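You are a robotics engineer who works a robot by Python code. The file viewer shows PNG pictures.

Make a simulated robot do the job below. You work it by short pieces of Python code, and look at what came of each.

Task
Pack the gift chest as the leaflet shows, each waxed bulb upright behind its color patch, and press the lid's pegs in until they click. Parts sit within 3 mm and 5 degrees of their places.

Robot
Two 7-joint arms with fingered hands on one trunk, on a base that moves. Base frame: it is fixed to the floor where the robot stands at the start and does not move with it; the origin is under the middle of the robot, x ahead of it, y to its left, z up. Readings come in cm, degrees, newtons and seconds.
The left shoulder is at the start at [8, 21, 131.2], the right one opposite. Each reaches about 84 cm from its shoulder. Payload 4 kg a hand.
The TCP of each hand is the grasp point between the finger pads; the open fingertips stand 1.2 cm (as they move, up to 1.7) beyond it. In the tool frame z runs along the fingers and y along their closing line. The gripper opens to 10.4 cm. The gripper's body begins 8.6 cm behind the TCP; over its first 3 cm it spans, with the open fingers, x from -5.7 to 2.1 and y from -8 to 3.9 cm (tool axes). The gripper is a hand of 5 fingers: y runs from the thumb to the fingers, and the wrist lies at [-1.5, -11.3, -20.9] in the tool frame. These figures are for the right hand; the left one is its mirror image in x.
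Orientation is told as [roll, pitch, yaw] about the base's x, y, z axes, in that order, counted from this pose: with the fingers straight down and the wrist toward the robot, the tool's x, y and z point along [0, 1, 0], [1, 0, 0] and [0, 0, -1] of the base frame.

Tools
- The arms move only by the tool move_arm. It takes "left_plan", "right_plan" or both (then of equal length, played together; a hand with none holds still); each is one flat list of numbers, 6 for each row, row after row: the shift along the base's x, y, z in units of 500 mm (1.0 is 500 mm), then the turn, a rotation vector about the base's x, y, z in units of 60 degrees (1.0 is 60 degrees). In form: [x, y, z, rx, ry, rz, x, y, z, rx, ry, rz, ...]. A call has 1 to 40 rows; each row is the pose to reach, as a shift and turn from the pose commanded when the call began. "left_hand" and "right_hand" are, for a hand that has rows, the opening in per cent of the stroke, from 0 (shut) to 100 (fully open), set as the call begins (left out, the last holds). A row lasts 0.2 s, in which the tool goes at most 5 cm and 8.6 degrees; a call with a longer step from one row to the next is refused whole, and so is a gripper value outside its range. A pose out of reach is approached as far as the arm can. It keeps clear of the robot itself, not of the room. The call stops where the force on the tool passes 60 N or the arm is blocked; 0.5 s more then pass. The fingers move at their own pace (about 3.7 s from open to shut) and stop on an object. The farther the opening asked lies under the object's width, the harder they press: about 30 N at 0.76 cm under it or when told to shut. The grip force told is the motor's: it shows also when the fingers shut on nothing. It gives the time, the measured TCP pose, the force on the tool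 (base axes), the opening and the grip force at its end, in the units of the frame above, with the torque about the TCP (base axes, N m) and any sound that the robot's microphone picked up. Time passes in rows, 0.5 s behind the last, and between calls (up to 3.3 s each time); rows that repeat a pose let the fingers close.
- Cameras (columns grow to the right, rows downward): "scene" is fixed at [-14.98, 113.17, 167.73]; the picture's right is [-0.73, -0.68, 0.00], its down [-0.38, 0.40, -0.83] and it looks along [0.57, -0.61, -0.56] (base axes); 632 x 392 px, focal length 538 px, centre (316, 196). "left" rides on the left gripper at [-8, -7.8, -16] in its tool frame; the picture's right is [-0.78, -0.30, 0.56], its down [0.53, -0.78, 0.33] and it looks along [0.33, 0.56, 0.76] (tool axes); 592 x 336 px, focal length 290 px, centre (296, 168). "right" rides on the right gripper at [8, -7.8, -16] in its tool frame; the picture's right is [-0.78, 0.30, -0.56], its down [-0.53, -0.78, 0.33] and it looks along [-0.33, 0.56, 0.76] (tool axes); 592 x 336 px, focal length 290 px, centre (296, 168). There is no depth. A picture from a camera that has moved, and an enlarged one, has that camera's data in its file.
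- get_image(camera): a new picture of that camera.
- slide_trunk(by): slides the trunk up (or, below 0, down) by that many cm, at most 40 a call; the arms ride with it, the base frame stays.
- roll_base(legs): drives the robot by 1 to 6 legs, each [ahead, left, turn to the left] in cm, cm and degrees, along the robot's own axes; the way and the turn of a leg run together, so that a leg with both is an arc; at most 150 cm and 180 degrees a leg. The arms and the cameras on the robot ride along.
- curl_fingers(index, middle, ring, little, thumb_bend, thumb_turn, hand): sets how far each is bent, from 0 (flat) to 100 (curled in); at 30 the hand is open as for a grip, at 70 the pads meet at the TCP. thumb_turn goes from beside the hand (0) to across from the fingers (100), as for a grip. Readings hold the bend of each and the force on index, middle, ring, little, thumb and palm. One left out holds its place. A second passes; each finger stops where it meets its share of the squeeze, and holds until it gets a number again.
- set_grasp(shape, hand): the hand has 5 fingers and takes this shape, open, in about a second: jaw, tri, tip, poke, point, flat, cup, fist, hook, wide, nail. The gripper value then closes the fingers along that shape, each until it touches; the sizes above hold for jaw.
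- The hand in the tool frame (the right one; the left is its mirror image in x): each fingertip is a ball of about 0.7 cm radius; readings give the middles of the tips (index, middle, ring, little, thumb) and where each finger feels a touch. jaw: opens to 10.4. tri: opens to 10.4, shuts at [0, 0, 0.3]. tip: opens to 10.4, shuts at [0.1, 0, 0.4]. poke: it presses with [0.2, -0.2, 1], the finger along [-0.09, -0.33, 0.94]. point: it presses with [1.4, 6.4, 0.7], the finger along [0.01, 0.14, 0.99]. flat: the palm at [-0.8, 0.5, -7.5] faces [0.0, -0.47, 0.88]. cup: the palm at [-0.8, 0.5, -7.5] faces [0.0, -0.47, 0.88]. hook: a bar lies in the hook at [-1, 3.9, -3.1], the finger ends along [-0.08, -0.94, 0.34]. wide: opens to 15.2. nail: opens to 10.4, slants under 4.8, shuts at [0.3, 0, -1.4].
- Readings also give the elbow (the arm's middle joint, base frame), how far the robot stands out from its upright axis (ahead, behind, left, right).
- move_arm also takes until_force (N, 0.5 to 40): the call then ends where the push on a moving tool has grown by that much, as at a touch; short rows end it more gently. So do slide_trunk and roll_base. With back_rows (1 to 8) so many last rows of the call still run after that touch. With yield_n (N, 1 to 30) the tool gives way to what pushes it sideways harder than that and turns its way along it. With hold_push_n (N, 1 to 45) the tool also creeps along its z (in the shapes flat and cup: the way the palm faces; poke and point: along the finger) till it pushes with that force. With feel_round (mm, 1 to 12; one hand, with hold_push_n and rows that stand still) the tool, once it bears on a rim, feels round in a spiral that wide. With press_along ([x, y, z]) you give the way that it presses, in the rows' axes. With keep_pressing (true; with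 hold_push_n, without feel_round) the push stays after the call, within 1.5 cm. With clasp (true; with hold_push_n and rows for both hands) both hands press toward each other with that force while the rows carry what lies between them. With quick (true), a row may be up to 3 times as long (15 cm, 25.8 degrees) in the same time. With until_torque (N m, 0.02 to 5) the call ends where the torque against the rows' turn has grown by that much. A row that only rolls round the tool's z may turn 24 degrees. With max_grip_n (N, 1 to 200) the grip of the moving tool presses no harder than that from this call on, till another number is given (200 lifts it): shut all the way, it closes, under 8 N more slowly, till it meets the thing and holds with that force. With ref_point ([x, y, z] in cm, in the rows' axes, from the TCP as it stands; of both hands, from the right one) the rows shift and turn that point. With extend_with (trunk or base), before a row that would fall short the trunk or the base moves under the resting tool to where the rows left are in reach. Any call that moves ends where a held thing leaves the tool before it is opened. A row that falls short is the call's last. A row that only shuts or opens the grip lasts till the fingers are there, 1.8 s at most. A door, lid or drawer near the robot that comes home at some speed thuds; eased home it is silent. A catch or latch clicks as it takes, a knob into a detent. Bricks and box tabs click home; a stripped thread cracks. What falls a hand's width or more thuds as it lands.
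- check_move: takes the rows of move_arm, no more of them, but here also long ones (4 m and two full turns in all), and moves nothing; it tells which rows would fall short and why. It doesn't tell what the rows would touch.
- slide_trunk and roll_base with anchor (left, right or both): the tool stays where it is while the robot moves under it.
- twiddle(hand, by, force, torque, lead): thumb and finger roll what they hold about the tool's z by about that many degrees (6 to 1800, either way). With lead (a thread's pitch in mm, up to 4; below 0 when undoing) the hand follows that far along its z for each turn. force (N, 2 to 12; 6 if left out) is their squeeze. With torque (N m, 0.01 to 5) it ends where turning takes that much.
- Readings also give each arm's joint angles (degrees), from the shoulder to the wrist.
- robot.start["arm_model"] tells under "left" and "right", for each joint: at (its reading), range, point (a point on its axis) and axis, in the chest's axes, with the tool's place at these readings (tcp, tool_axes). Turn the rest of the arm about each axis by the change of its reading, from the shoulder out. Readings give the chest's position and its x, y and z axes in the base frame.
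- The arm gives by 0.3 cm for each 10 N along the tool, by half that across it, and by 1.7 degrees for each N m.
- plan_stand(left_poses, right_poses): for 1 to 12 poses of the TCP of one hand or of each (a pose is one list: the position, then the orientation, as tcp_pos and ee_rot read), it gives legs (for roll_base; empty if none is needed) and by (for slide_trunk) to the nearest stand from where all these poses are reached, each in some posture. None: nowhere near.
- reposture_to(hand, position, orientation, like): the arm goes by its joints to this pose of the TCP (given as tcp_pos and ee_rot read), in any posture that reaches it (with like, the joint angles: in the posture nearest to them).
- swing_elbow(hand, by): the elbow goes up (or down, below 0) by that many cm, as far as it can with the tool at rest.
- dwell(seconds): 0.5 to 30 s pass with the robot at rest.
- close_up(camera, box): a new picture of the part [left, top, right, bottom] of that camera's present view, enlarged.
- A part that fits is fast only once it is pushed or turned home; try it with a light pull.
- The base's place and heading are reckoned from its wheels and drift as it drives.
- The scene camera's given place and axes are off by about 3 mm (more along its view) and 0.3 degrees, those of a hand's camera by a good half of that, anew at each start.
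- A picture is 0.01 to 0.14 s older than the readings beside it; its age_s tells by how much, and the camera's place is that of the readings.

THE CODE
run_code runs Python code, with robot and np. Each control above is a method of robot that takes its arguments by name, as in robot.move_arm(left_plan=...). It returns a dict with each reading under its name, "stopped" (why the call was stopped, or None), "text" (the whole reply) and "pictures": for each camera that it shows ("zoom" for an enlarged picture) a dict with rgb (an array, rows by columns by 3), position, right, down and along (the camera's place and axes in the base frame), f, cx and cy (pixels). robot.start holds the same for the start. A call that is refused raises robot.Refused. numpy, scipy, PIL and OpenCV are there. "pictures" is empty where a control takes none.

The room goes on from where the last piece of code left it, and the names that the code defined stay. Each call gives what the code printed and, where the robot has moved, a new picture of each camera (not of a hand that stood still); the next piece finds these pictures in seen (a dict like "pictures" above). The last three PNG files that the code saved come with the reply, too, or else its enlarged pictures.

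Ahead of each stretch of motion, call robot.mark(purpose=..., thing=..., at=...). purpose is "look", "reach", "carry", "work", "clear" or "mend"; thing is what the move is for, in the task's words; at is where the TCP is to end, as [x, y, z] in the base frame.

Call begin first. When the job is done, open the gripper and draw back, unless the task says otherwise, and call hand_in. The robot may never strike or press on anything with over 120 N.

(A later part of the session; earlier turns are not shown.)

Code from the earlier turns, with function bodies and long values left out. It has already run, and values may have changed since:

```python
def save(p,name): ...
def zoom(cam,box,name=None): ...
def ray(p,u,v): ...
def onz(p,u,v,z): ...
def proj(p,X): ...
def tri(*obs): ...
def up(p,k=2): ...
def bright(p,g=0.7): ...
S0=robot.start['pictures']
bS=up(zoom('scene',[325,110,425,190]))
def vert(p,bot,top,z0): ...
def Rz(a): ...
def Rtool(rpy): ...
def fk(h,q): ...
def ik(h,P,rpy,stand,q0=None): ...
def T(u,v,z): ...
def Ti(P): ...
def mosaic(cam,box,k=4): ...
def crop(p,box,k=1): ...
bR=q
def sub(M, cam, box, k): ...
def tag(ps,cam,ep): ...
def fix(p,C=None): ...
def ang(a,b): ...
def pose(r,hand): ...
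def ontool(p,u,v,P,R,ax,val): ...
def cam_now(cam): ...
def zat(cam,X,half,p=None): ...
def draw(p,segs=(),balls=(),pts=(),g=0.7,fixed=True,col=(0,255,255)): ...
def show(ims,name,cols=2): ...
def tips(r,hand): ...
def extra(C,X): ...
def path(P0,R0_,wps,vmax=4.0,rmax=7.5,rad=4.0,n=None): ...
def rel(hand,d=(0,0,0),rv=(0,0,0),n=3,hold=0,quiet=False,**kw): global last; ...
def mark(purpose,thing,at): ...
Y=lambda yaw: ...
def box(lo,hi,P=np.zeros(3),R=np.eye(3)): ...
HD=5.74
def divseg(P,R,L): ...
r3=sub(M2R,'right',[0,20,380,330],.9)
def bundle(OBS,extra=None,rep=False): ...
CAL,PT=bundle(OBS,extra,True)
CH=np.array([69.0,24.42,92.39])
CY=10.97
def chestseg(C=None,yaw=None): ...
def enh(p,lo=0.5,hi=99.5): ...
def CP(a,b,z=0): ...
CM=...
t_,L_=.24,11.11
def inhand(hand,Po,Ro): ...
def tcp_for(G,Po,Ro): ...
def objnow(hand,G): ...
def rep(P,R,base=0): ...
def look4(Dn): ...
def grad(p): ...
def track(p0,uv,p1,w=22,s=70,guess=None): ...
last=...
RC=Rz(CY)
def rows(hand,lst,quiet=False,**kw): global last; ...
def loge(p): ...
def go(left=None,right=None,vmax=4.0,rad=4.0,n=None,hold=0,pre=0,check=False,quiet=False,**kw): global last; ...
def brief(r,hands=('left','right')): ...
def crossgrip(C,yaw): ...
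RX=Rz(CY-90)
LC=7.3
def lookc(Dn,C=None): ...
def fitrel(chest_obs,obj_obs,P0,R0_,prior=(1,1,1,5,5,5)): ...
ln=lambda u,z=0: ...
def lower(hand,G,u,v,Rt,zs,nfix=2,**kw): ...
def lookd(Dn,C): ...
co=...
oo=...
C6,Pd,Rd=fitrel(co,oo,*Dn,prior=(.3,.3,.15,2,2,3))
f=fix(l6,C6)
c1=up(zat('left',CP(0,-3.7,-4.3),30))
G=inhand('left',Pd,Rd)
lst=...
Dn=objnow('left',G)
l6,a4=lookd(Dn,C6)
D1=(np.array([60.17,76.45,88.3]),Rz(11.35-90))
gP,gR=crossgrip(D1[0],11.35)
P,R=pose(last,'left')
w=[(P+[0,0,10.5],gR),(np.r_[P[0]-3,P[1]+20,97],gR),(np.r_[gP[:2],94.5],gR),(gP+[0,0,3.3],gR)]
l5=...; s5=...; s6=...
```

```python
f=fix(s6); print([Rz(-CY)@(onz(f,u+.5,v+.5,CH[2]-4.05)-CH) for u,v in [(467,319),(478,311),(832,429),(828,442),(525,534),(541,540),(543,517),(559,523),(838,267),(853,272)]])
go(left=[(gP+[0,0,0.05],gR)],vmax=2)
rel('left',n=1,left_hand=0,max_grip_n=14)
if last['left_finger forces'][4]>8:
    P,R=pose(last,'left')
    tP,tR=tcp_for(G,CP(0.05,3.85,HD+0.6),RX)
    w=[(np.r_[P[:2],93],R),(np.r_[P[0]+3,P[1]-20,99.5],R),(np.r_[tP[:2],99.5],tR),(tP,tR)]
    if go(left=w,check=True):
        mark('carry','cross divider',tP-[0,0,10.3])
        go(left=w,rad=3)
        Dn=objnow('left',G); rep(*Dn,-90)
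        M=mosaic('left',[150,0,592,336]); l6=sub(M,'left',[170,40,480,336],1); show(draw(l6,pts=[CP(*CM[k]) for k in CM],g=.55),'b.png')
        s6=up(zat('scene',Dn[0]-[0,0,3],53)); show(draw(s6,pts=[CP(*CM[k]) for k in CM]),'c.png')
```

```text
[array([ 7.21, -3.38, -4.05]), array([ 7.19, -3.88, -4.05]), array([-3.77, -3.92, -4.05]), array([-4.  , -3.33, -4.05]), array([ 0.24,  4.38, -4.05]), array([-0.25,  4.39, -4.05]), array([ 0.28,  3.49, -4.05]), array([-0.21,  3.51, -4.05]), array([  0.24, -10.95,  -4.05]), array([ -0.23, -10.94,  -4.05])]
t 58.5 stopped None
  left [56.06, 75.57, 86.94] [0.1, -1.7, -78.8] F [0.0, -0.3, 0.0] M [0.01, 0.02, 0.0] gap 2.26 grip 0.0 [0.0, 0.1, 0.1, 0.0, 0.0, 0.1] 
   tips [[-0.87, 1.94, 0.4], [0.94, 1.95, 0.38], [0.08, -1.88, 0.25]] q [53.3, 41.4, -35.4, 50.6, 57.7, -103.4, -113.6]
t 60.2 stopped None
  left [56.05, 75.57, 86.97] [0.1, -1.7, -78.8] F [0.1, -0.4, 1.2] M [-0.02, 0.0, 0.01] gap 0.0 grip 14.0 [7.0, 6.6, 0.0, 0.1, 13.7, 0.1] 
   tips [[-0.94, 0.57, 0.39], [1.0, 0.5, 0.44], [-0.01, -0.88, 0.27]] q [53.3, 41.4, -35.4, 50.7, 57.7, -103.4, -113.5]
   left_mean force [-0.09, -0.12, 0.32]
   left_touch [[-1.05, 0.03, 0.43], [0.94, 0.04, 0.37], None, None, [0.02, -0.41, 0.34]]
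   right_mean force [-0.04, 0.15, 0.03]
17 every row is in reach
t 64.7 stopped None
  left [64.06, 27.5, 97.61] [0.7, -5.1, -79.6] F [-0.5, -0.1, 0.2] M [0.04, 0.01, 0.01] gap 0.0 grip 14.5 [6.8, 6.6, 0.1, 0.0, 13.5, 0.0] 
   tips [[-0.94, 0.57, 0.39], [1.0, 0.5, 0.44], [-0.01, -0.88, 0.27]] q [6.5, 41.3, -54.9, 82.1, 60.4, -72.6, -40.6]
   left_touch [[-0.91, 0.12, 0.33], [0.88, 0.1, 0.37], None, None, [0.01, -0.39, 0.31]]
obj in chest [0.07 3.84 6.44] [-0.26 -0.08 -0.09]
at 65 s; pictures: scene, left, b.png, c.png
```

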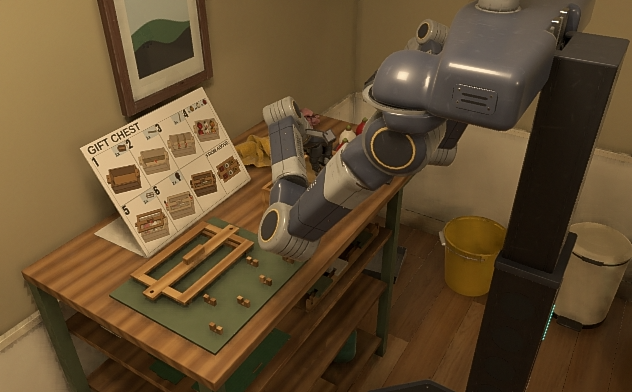

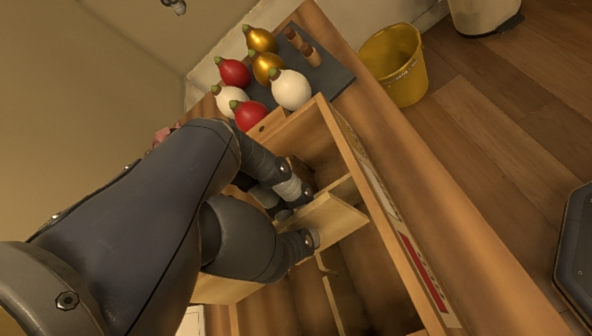

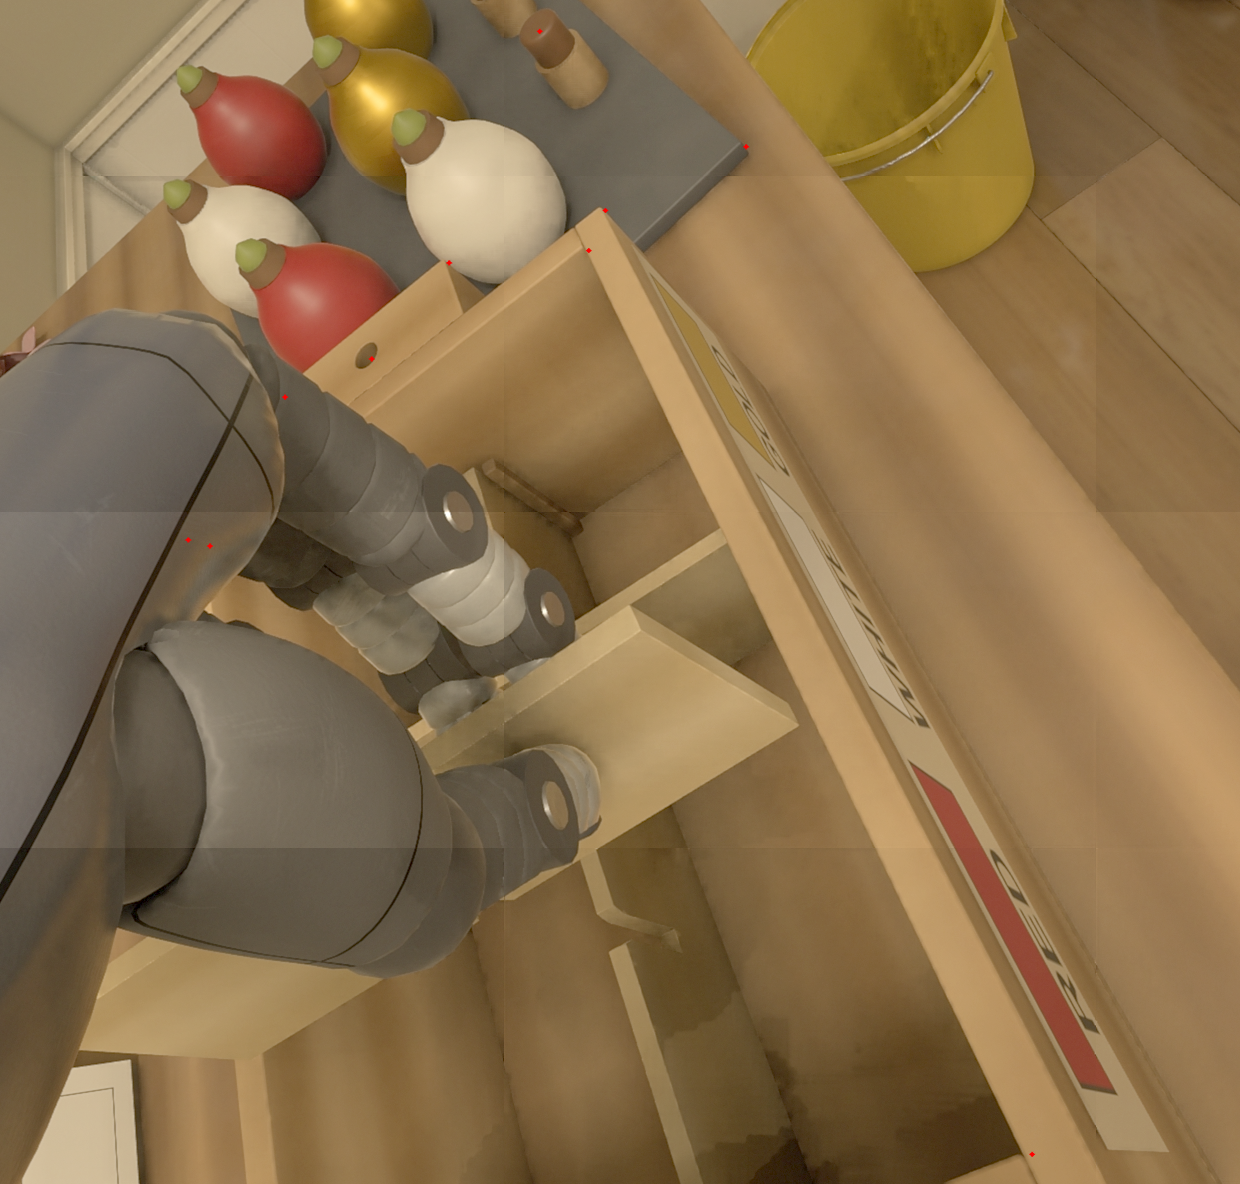

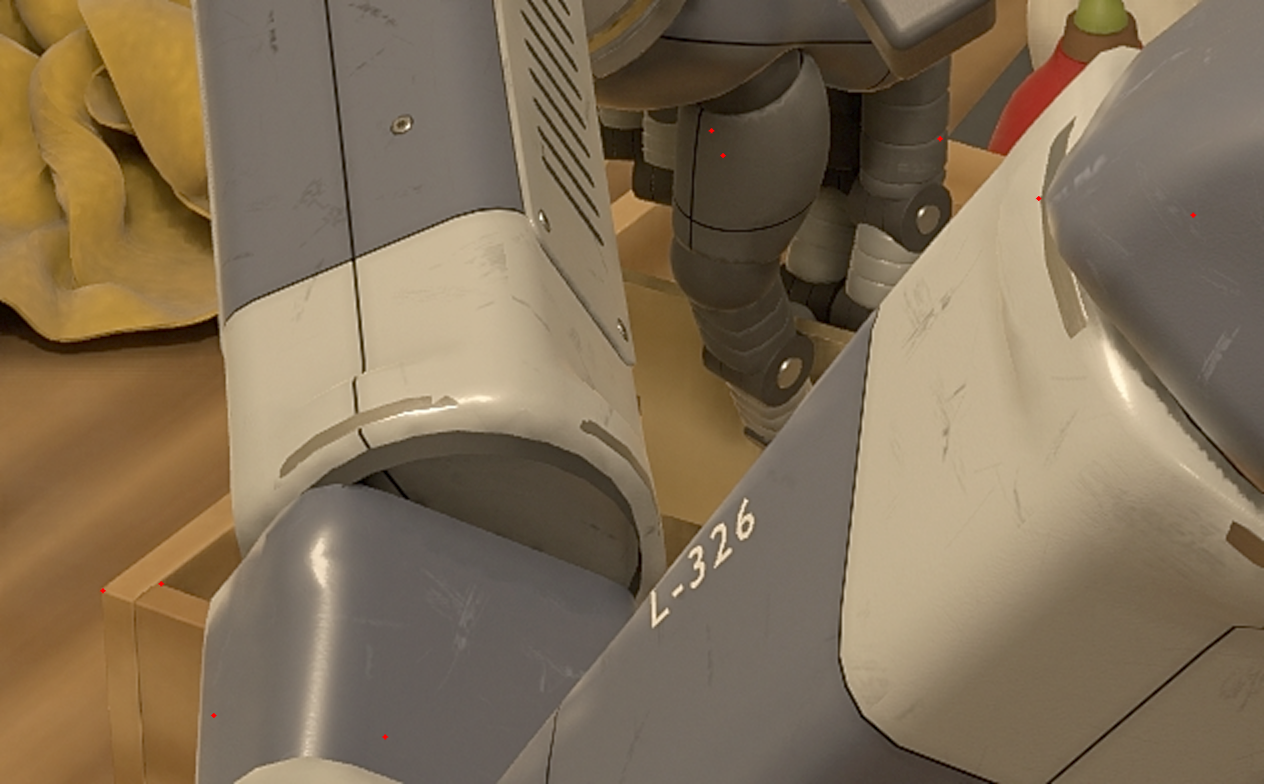

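```python
co=[(l6,'topFR',602,207),(l6,'inFR',587,249),(l6,'earRF',445,260),(l6,'holeR',366.5,355),(l6,'matFL',743,145),(l6,'inFL',1025,1154),(l6,ln(7.47),277,1180),(l6,ln(8.37),246,1180),(s6,'topBL',102,591)]
oo=[(l6,(t_,-LC,0),631,604),(l6,(-t_,-LC,0),641,629),(l6,(-t_,-LC+.05,-HD),798,724),(l6,(-t_,LC-.05,-HD),251,1060),(l6,((-t_,LC,0),(-t_,LC,-HD)),85,1050),(l6,((-t_,-LC,0),(-t_,LC,0)),102,996),(l6,((t_,-LC,0),(t_,LC,0)),112,960),(s6,((t_,-LC,0),(t_,LC,0)),625,269),(s6,((-t_,-LC,-HD),(-t_,LC,-HD)),685,520)]
C6,Pd,Rd=fitrel(co,oo,*Dn,prior=(.3,.3,.2,2,2,3)); rep(Pd,Rd,-90)
f=fix(l6,C6); print([Rz(-CY)@(onz(f,u,v,CH[2]-4.05)-CH) for u,v in [(597,915),(613,906),(609,952),(626,943)]])
print('bottom',Rz(-CY)@(Pd+Rd@[0,0,-HD]-CH))
```

```text
res [0.6 2.4 0.3 1.  0.4 0.3 0.2 0.6 0.4 0.9 1.  0.7 2.  2.  1.  0.5 1.6 2.4]
in chest frame [-0.06  4.17  6.55] sd [0.03 0.04 0.05 0.27 0.19 0.14] cam [ 0.   -0.   -0.    0.    0.    0.    0.05  0.05  0.08 -0.    0.13 -0.21
 -0.   -0.    0.    0.   -0.   -0.  ]
obj in chest [-0.06  4.17  6.55] [-1.65  0.64  2.03]
[array([ 0.28,  3.43, -4.05]), array([-0.2 ,  3.42, -4.05]), array([ 0.27,  4.33, -4.05]), array([-0.22,  4.33, -4.05])]
bottom [-0.12  4.    0.81]
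at 65 s; pictures: none, as the robot has not moved
```

```python
G=inhand('left',Pd,Rd)
lower('left',G,0.0,3.9,RX,[6.45,6.3,6.05,5.75,5.4,4.9,4.4,3.9,3.4,2.9,2.45,2.2],until_force=4)
Dn=objnow('left',G); rep(*Dn,-90); l6,a4=lookd(Dn,C6)
```

```text
t 67.4 stopped None
  left [64.27, 27.35, 93.12] [1.2, -3.5, -81.4] F [-0.8, 0.2, 0.3] M [0.01, 0.01, -0.01] gap 0.0 grip 13.9 [6.8, 6.6, 0.0, 0.0, 13.3, 0.0] 
   tips [[-0.94, 0.57, 0.39], [1.0, 0.5, 0.44], [-0.01, -0.88, 0.27]] q [5.3, 38.9, -56.1, 76.3, 59.5, -68.9, -46.7]
   left_touch [[-0.88, 0.17, 0.35], [0.91, 0.11, 0.4], None, None, [-0.03, -0.42, 0.24]]
obj in chest [0.11 3.82 2.1 ] [-0.08  0.07  0.28]
at 67 s; pictures: scene, left, b.png, a.png
```

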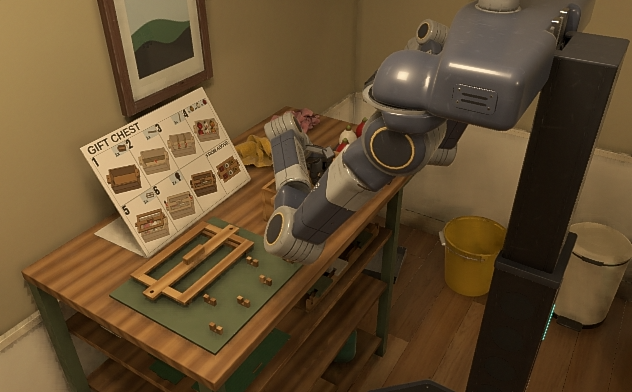

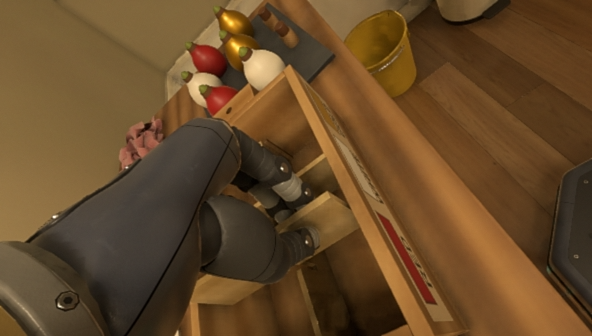

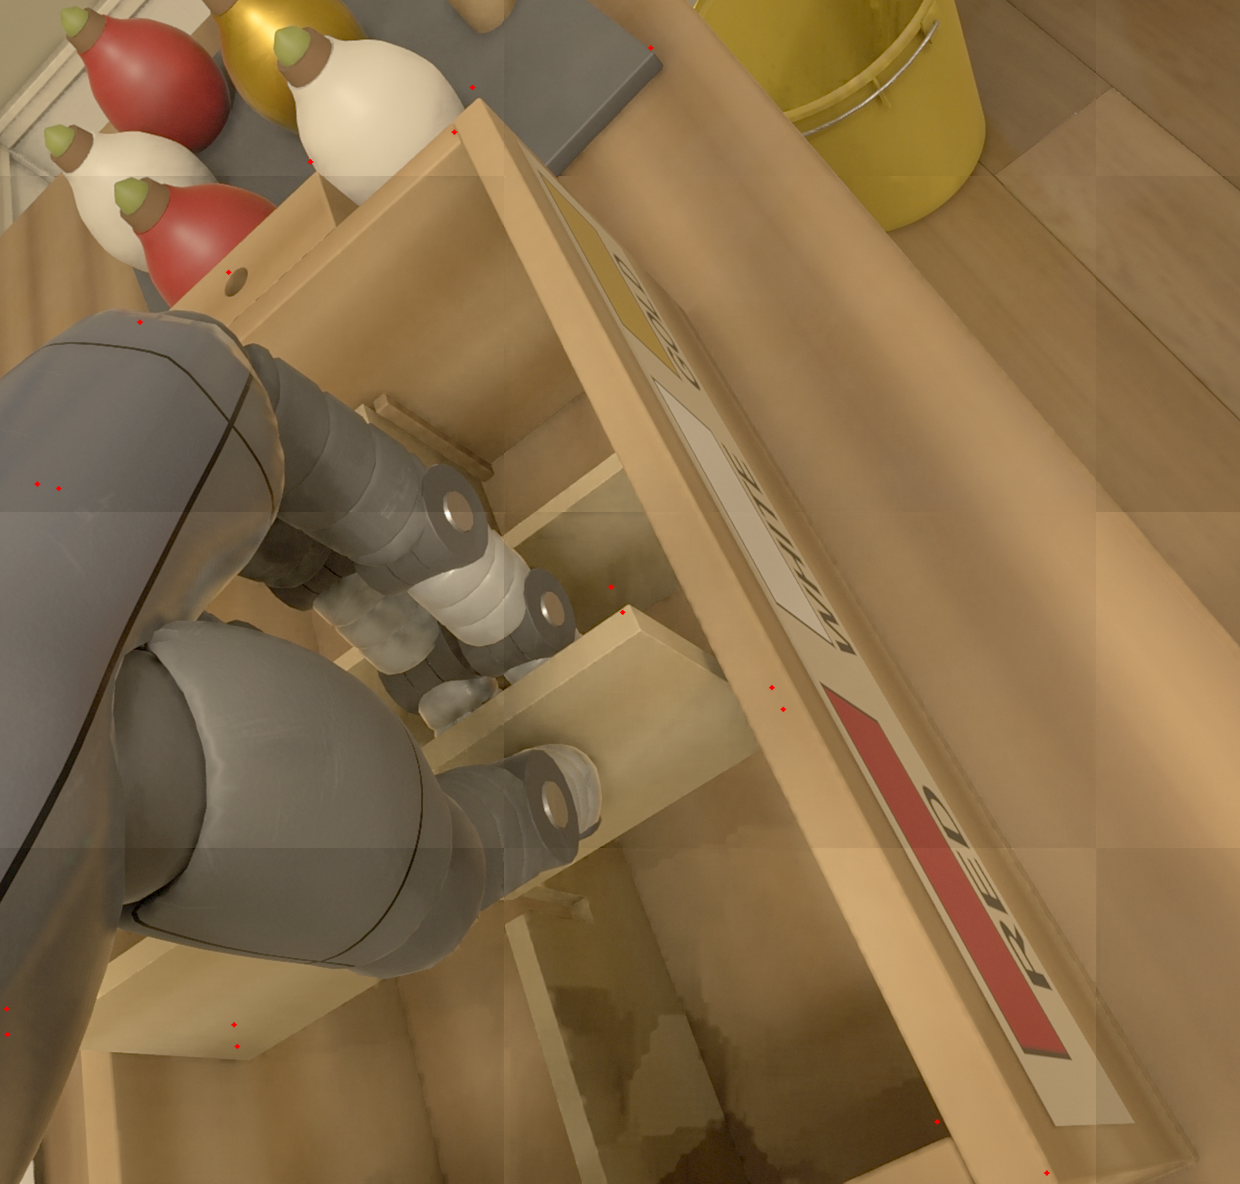

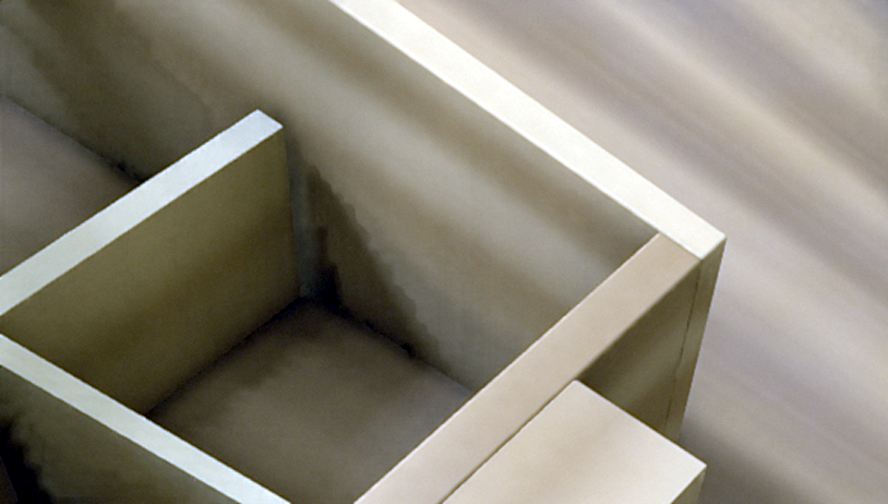

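```python
co=[(l6,'topFR',480,97),(l6,'inFR',462,144),(l6,'earRF',319,171),(l6,'holeR',236,282),(l6,'matFL',655,52),(l6,'inFL',948,1137),(l6,ln(7.47),120,1180),(l6,ln(8.37),88,1180)]
oo=[(l6,(t_,-LC,0),628,604),(l6,(-t_,-LC,0),640,629),(l6,(-t_,-LC+.05,-HD),798,724),(l6,(-t_,LC-.05,-HD),251,1060),(l6,((-t_,LC,0),(-t_,LC,-HD)),85,1050),(l6,((-t_,-LC,0),(-t_,LC,0)),102,996),(l6,((t_,-LC,0),(t_,LC,0)),112,960)]
C6,Pd,Rd=fitrel(co,oo,*Dn,prior=(.3,.3,.15,.5,.5,.5)); rep(Pd,Rd,-90)
f=fix(l6,C6); print([Rz(-CY)@(onz(f,u,v,CH[2]-4.05)-CH) for u,v in [(504,927),(523,916)]])
print('bottom',Rz(-CY)@(Pd+Rd@[0,0,-HD]-CH))
```

```text
res [0.7 1.9 1.4 0.7 2.5 0.3 0.  0.4 0.7 0.1 1.2 1.7 2.1 1.2 0.3]
in chest frame [0.   3.95 2.14] sd [0.04 0.04 0.06 0.25 0.18 0.13] cam [ 0.    0.    0.    0.    0.    0.   -0.04 -0.18  0.   -0.02 -0.1  -0.09
 -0.   -0.    0.   -0.    0.   -0.  ]
obj in chest [0.   3.95 2.14] [0.09 0.07 0.28]
[array([ 0.26,  4.4 , -4.05]), array([-0.25,  4.41, -4.05])]
bottom [-0.    3.96 -3.6 ]
at 67 s; pictures: none, as the robot has not moved
```

```python
G=inhand('left',Pd,Rd)
mark('work','cross divider',np.array(last['left_tcp_pos'])-[0,0,6.2])
lst=[([0,0,-z],[0,0,0]) for z in (.2,.5,.9,1.4,1.9,2.4,2.9,3.4,3.9,4.4,4.9,5.4,5.8,6.1,6.3,6.45,6.6,6.75,6.9)]
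rows('left',lst,until_force=6)
Dn=objnow('left',G); rep(*Dn,-90); l7,a4=lookd(Dn,C6)
```

```text
t 71.7 stopped stopped in row 19 (left hand): the force on the tool changed by as much as was asked; the commanded pose now lies on the row's line, as far along as the tool got
  left [64.21, 27.44, 87.03] [1.3, -3.5, -81.4] F [-0.4, 0.2, 0.9] M [0.01, 0.02, 0.01] gap 0.01 grip 14.1 [6.6, 7.6, 0.0, 0.0, 14.3, 0.0] 
   tips [[-0.94, 0.57, 0.39], [0.76, 0.47, 0.4], [-0.01, -0.88, 0.27]] q [3.8, 34.9, -56.1, 67.8, 59.6, -61.7, -54.8]
   left_touch [[-0.88, 0.09, 0.41], [0.81, 0.11, 0.44], None, None, [-0.04, -0.45, 0.27]]
obj in chest [-0.04  4.05 -3.94] [ 0.08 -0.03  0.29]
at 72 s; pictures: scene, left, b.png, a.png
```

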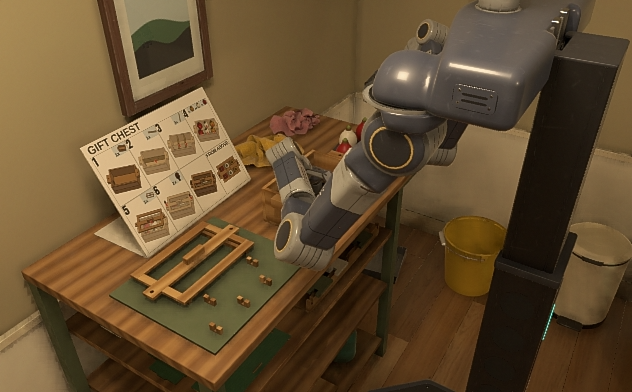

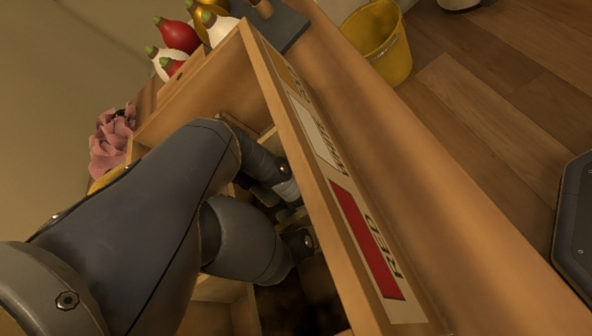

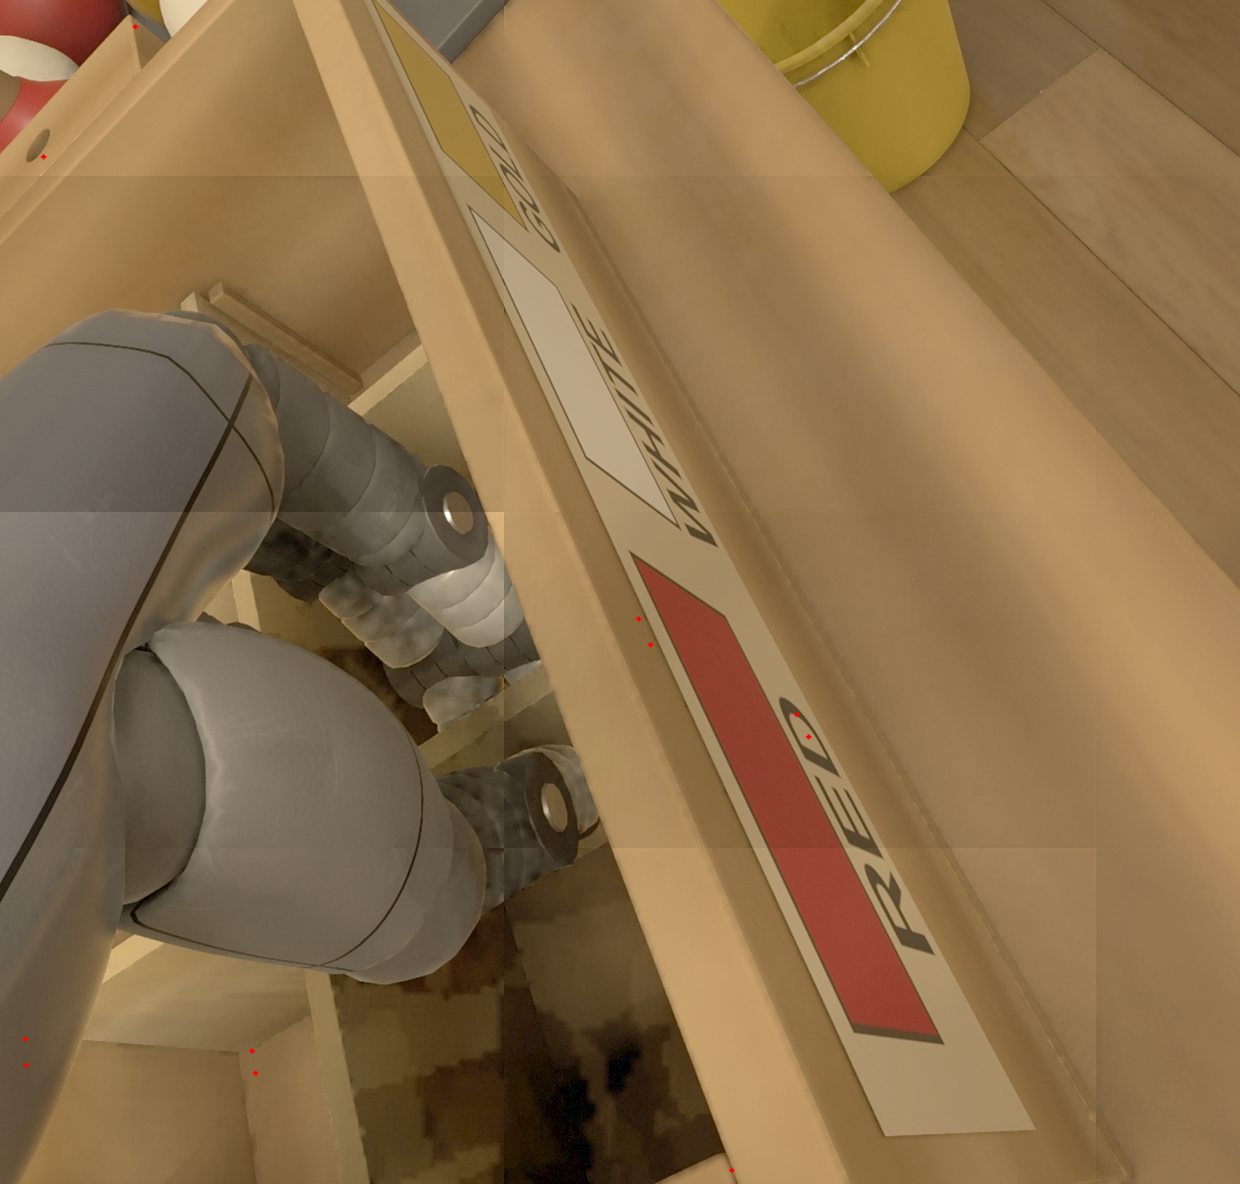

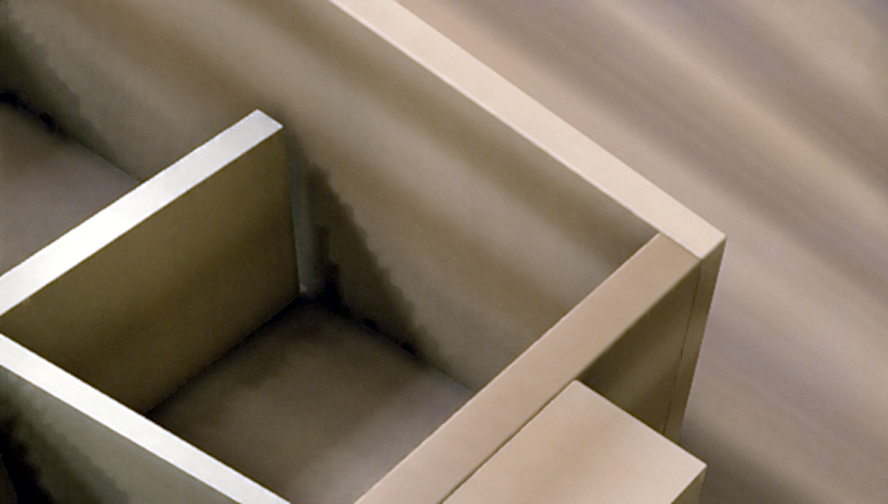

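```python
st=(last['chest position'][0],last['chest position'][1],11.28,last['chest position'][2])
def segdist(a,b,c,d):
    t=np.linspace(0,1,30)[:,None]; X=c+(d-c)*t; ab=b-a; s=np.clip((X-a)@ab/(ab@ab),0,1)[:,None]; return np.linalg.norm(X-a-s*ab,axis=1).min()
cells={'RB':(3.86,7.6),'RF':(-3.86,7.6),'WB':(3.86,0),'WF':(-3.86,0),'GB':(3.86,-7.6),'GF':(-3.86,-7.6)}
def camat(hand,P,R):
    s=-1 if hand=='left' else 1
    rt=np.array([-.776,.295*s,-.557*s]);al=np.array([-.335*s,.555,.761]);dn=np.cross(al,rt)
    return dict(position=P+R@[8*s,-7.8,-16],right=R@rt,down=R@dn,along=R@al,f=290.4,cx=296,cy=168)
for P,yw in [([73,61.4,92],11),([70,58,95],-30),([64,55,98],-50),([60,52,100],-55),([60,55,95],-55),([58,50,104],-50),([62,52,94],-45),([56,50,98],-45)]:
    q,e,pp=ik('left',P,[0,0,yw],st,q0=np.array([15,20,-25,90,45,-90,-55.]))
    cl=[min(segdist(np.array(S0['scene']['position']),CP(*c,-1),a,b)-r for a,b,r in [(pp[1],pp[3],6),(pp[3],pp[5],5),(pp[5],np.array(P,float),5)]) for c in cells.values()]
    print(P,yw,round(e,2),np.round(q),np.round(cl,1),np.round(proj(camat('left',np.array(P,float),Y(yw)),[CP(*c,-1) for c in cells.values()])).tolist())
# bulbs
f3=fix(r3); fR=fix(bR); fS=fix(bS)
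BB={'W1':[(fS,567,345),(fR,408,294),(f3,712,668)],'R1':[(fS,342,271),(fR,514,87),(f3,848,461)],'G1':[(fS,633,216),(fR,744,428),(f3,988,740)],'R2':[(fS,539,71),(fR,1012,387),(f3,1217,657)],'G2':[(fS,768,108),(fR,1027,620)],'W2':[(fR,799,188),(f3,1072,512)]}
for k,o in BB.items(): print(k,*tri(*o))
z=[zat('right',np.array(X),30) for X in ([70.7,-.7,88.5],[78.9,.3,88.5],[74.6,-8.8,88.5],[83.9,-6.9,88.5])]; show([bright(a)['rgb'] for a in z],'a.png'); zb=z
```

```text
[73, 61.4, 92] 11 0.0 [ 13.  24. -16.  82.   5. -68.   3.] [0.9 2.5 4.7 1.5 4.2 0.3] [[1420.0, -91.0], [4082.0, 217.0], [2627.0, -576.0], [-18973.0, 2353.0], [8787.0, -3049.0], [-3390.0, 909.0]]
[70, 58, 95] -30 0.0 [ 21.  28. -19.  84.  33. -82. -40.] [ 2.2  1.8  4.8  0.7  3.6 -0.3] [[488.0, -57.0], [635.0, -90.0], [518.0, -135.0], [667.0, -188.0], [546.0, -208.0], [696.0, -277.0]]
[64, 55, 98] -50 0.0 [ 26.  26. -22.  94.  43. -97. -52.] [1.  2.5 4.7 1.2 4.  0.1] [[335.0, 29.0], [404.0, 2.0], [339.0, -19.0], [404.0, -51.0], [343.0, -61.0], [404.0, -96.0]]
[60, 52, 100] -55 0.0 [  27.   22.  -25.  104.   45. -103.  -50.] [-1.4  0.9  2.2  2.1  4.6  0.7] [[296.0, 75.0], [352.0, 52.0], [299.0, 31.0], [350.0, 5.0], [301.0, -7.0], [349.0, -36.0]]
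[60, 55, 95] -55 0.0 [ 29.  18. -22.  97.  42. -99. -62.] [1.5 2.9 5.  3.  5.4 1.5] [[278.0, 29.0], [336.0, -2.0], [282.0, -15.0], [336.0, -49.0], [285.0, -53.0], [336.0, -89.0]]
[58, 50, 104] -50 0.0 [  27.   23.  -28.  114.   44. -106.  -37.] [-4.2 -1.2 -0.6  1.8  2.7  0.5] [[308.0, 98.0], [360.0, 84.0], [314.0, 54.0], [363.0, 36.0], [318.0, 14.0], [365.0, -7.0]]
[62, 52, 94] -45 0.0 [ 22.  15. -21.  98.  36. -90. -50.] [-0.5  1.2  3.2  3.6  5.8  1.9] [[309.0, 21.0], [383.0, -5.0], [321.0, -34.0], [391.0, -68.0], [332.0, -83.0], [399.0, -122.0]]
[56, 50, 98] -45 0.0 [ 23.   7. -21. 115.  34. -99. -46.] [-4.8 -2.7 -1.2  0.9  2.2  3. ] [[283.0, 64.0], [338.0, 49.0], [295.0, 16.0], [348.0, -5.0], [305.0, -27.0], [356.0, -52.0]]
W1 [70.77 -0.73 91.07] [0.13709431130213076, 0.15765463022505122, 0.040502876085313305]
R1 [78.89  0.31 91.15] [0.07766151469796663, 0.043868618023623664, 0.035112556875873654]
G1 [74.64 -8.8  91.13] [0.09524773554989739, 0.10435312826387395, 0.03366385517501372]
R2 [ 83.46 -14.85  91.26] [0.05028281747265124, 0.0594760281323195, 0.08117232731034202]
G2 [ 76.28 -18.09  91.03] [0.1361927351587319, 0.13619273515875482]
W2 [83.87 -6.89 91.1 ] [0.001756491583663601, 0.0017564915836711177]
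at 72 s; pictures: a.png
```

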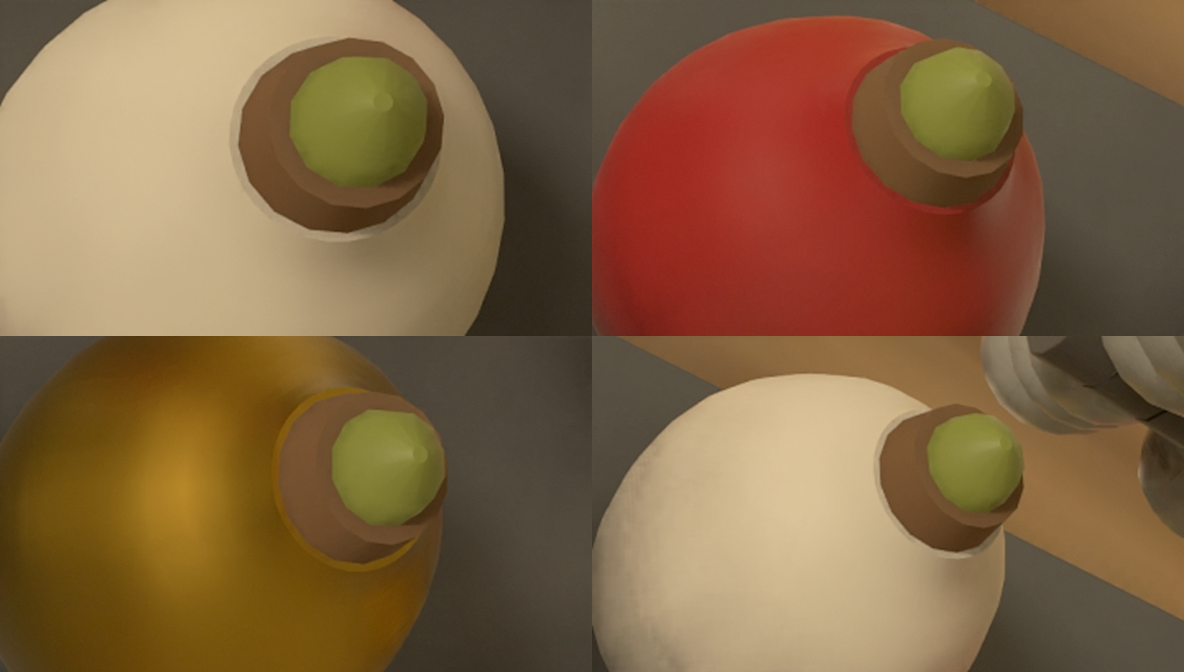

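```python
def zon(p,u,v,xy):
    o,d=ray(p,u,v); n=np.cross(np.cross(d,[0,0,1.]),d); z=((o-np.r_[xy,0])@n)/n[2]; X=np.r_[xy,z]; return z,np.linalg.norm(np.cross(X-o,d)),np.linalg.norm(X-o)/p['f']
f6=fix(l6,C6); f0=fix(zb[0])
X,e=tri((fS,567,346),(f0,383,102),(f6,281,35)); print(X,e)
print('top',zon(f0,357,123,X[:2]),'bot',zon(f0,337,136,X[:2]))
def ring(c,r,R=np.eye(3),n=24):
    t=np.linspace(0,2*np.pi,n+1); p=[c+R@[r*np.cos(a),r*np.sin(a),0] for a in t]; return list(zip(p[:-1],p[1:]))
PROF=[(0,.1),(-1.15,.85),(-2.0,1.0),(-5.6,2.9),(-8.55,1.5)]
def bulbseg(X,R=np.eye(3),prof=None): return sum([ring(X+R@[0,0,z],r,R) for z,r in (prof or PROF)],[])
ims=[]
for p in (fS,f6,fR,f3):
    u,v=proj(p,X-[0,0,4.3]); s=5.2*p['f']/((X-p['position'])@p['along']); c=crop(p,[u-s,v-s,u+s,v+s],300/s); ims.append(draw(c,segs=bulbseg(X),fixed=False))
show(ims,'a.png')
```

```text
[70.85 -0.74 91.03] [0.09628314155988078, 0.035007320386535555, 0.11703673357039107]
top (np.float64(90.19891398878099), np.float64(0.0172389537081329), np.float64(0.011104848312413587)) bot (np.float64(89.52520009548367), np.float64(0.042484597759419825), np.float64(0.011325381713693104))
at 72 s; pictures: a.png
```

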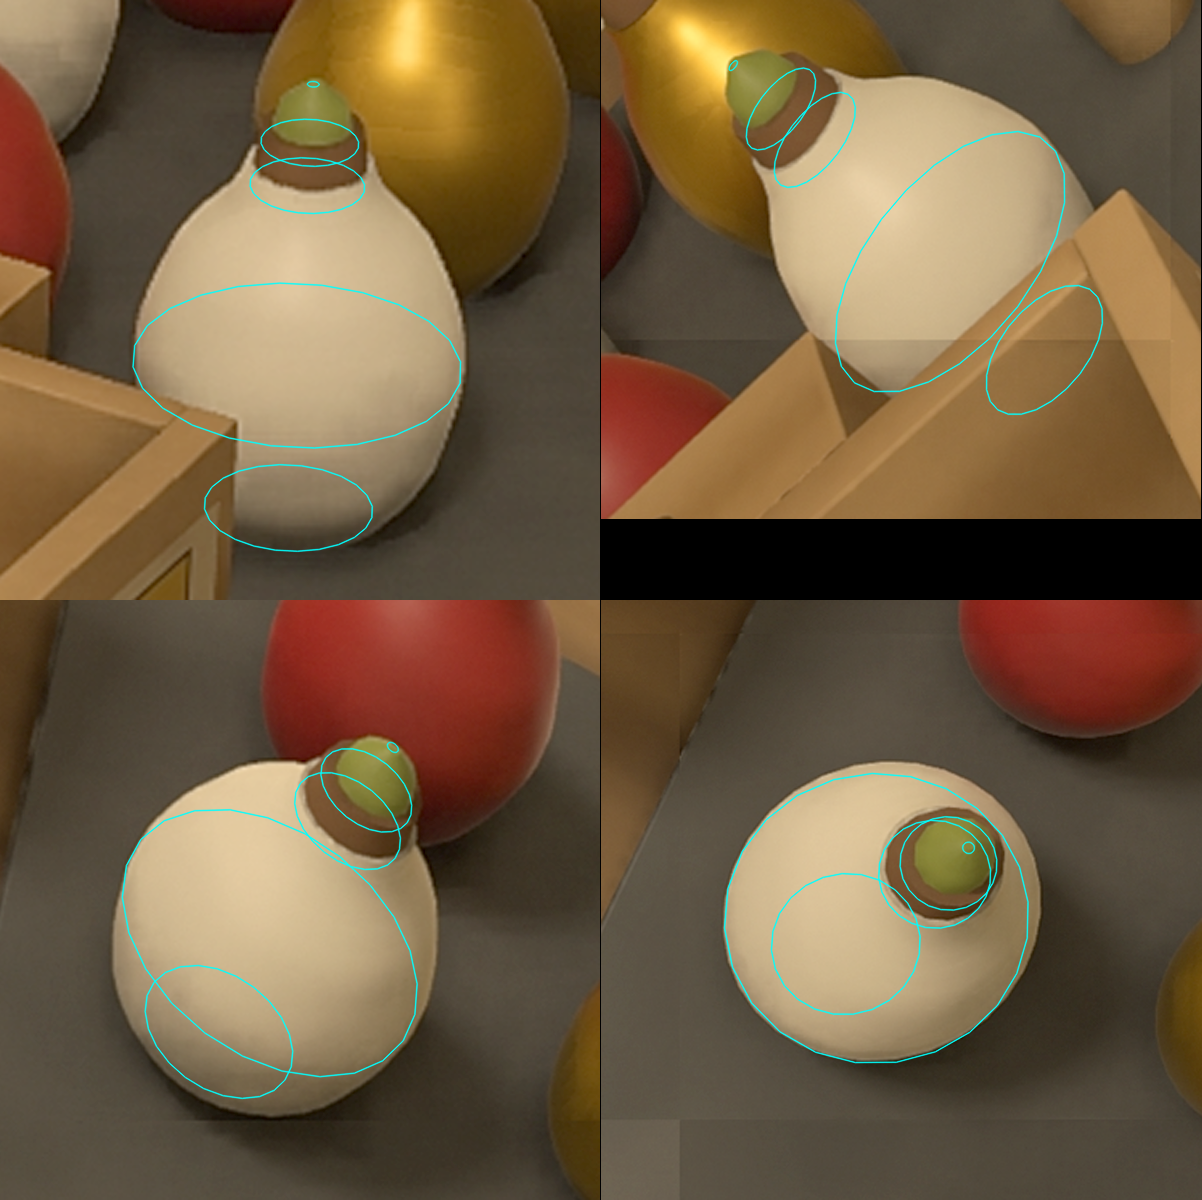

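```python
P5,R5=np.array([56.09,75.76,90.27]),Rtool([-0.1,-2.3,-78.8])
for n,a,b in [('idx DIP',(597,191),(975,297)),('idx PIP',(517,110),(988,182)),('thumb IP',(641,490),(689,474))]:
    Xx,e=tri((fix(l5),*a),(fix(s5),*b)); print(n,R5.T@(Xx-P5),e)
BULB={'W1':[70.82,-0.74],'R1':[78.9,0.31],'G1':[74.66,-8.8],'R2':[83.42,-14.85],'G2':[76.28,-18.05],'W2':[83.87,-6.89]}
P,R=pose(last,'left')
wl=[(P+[0,0,11],Y(-79)),([60,52,98],Y(-62))]
wr=[(np.r_[BULB['W1'],100],Y(45)),(np.r_[BULB['W1'],93.5],Y(71))]
if go(left=wl,right=wr,check=True):
    mark('clear','cross divider',wl[-1][0])
    rel('left',n=1,left_hand=24,quiet=True)
    mark('reach','white waxed bulb',np.r_[BULB['W1'],90.2])
    last=robot.set_grasp(shape='tip',hand='right')
    go(left=wl,right=wr,rad=3.5,right_hand=34)
    print(last['right_fingertips'],last['right_bend'])
    s6=up(zat('scene',CP(0,0,-2),60)); show(draw(s6,pts=[CP(*CM[k]) for k in CM]),'a.png')
    P,R=pose(last,'right'); h1=zat('scene',P+[0,0,1],27); h2=zat('left',P+[0,0,1],49); h3=zat('right',P-[0,0,2],74); h4=zat('left',CP(0,0,-4),120)
    show([draw(a,balls=[(t,.7) for t in tips(last,'right')[[0,4]]],pts=[np.r_[BULB['W1'],91.05]]) for a in (h1,h2,h3,h4)],'b.png')
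```

```text
idx DIP [-1.7   2.85 -0.85] [0.024773449450590217, 0.024773449450579195]
idx PIP [-1.9   3.49 -3.22] [0.06609555445316201, 0.0660955544531755]
thumb IP [-0.88 -2.82 -1.53] [0.004128297163635727, 0.004128297163643349]
12 every row is in reach
t 77.7 stopped None
  left [60.07, 51.91, 98.07] [-0.2, 0.5, -62.2] F [-0.5, 0.9, -0.2] M [0.0, 0.02, 0.0] gap 2.39 grip 0.0 [0.1, 0.1, 0.0, 0.1, 0.1, 0.0] 
   tips [[-0.93, 1.9, 0.38], [0.81, 1.96, 0.38], [0.01, -1.99, 0.26]] q [45.6, 28.8, -51.4, 99.4, 56.0, -94.9, -51.1]
  right [70.79, -0.73, 93.59] [0.0, -0.2, 70.9] F [0.4, -1.0, 0.7] M [0.0, 0.02, -0.01] gap 3.59 grip 0.0 [0.0, 0.0, 0.0, 0.0, 0.0, 0.0] 
   tips [[-0.01, 2.36, 0.44], [-0.85, -0.46, -4.84], [-0.04, -2.58, 0.31]] q [36.7, 32.9, 11.3, 72.8, 32.3, -112.4, -94.7]
[[-0.01, 2.36, 0.44], [-0.85, -0.46, -4.84], [-2.57, -0.68, -5.5], [-3.6, -0.79, -6.24], [-0.04, -2.58, 0.31]] [56.0, 93.0, 95.0, 96.0, 57.0, 100.0]
at 78 s; pictures: scene, right, left, a.png, b.png
```

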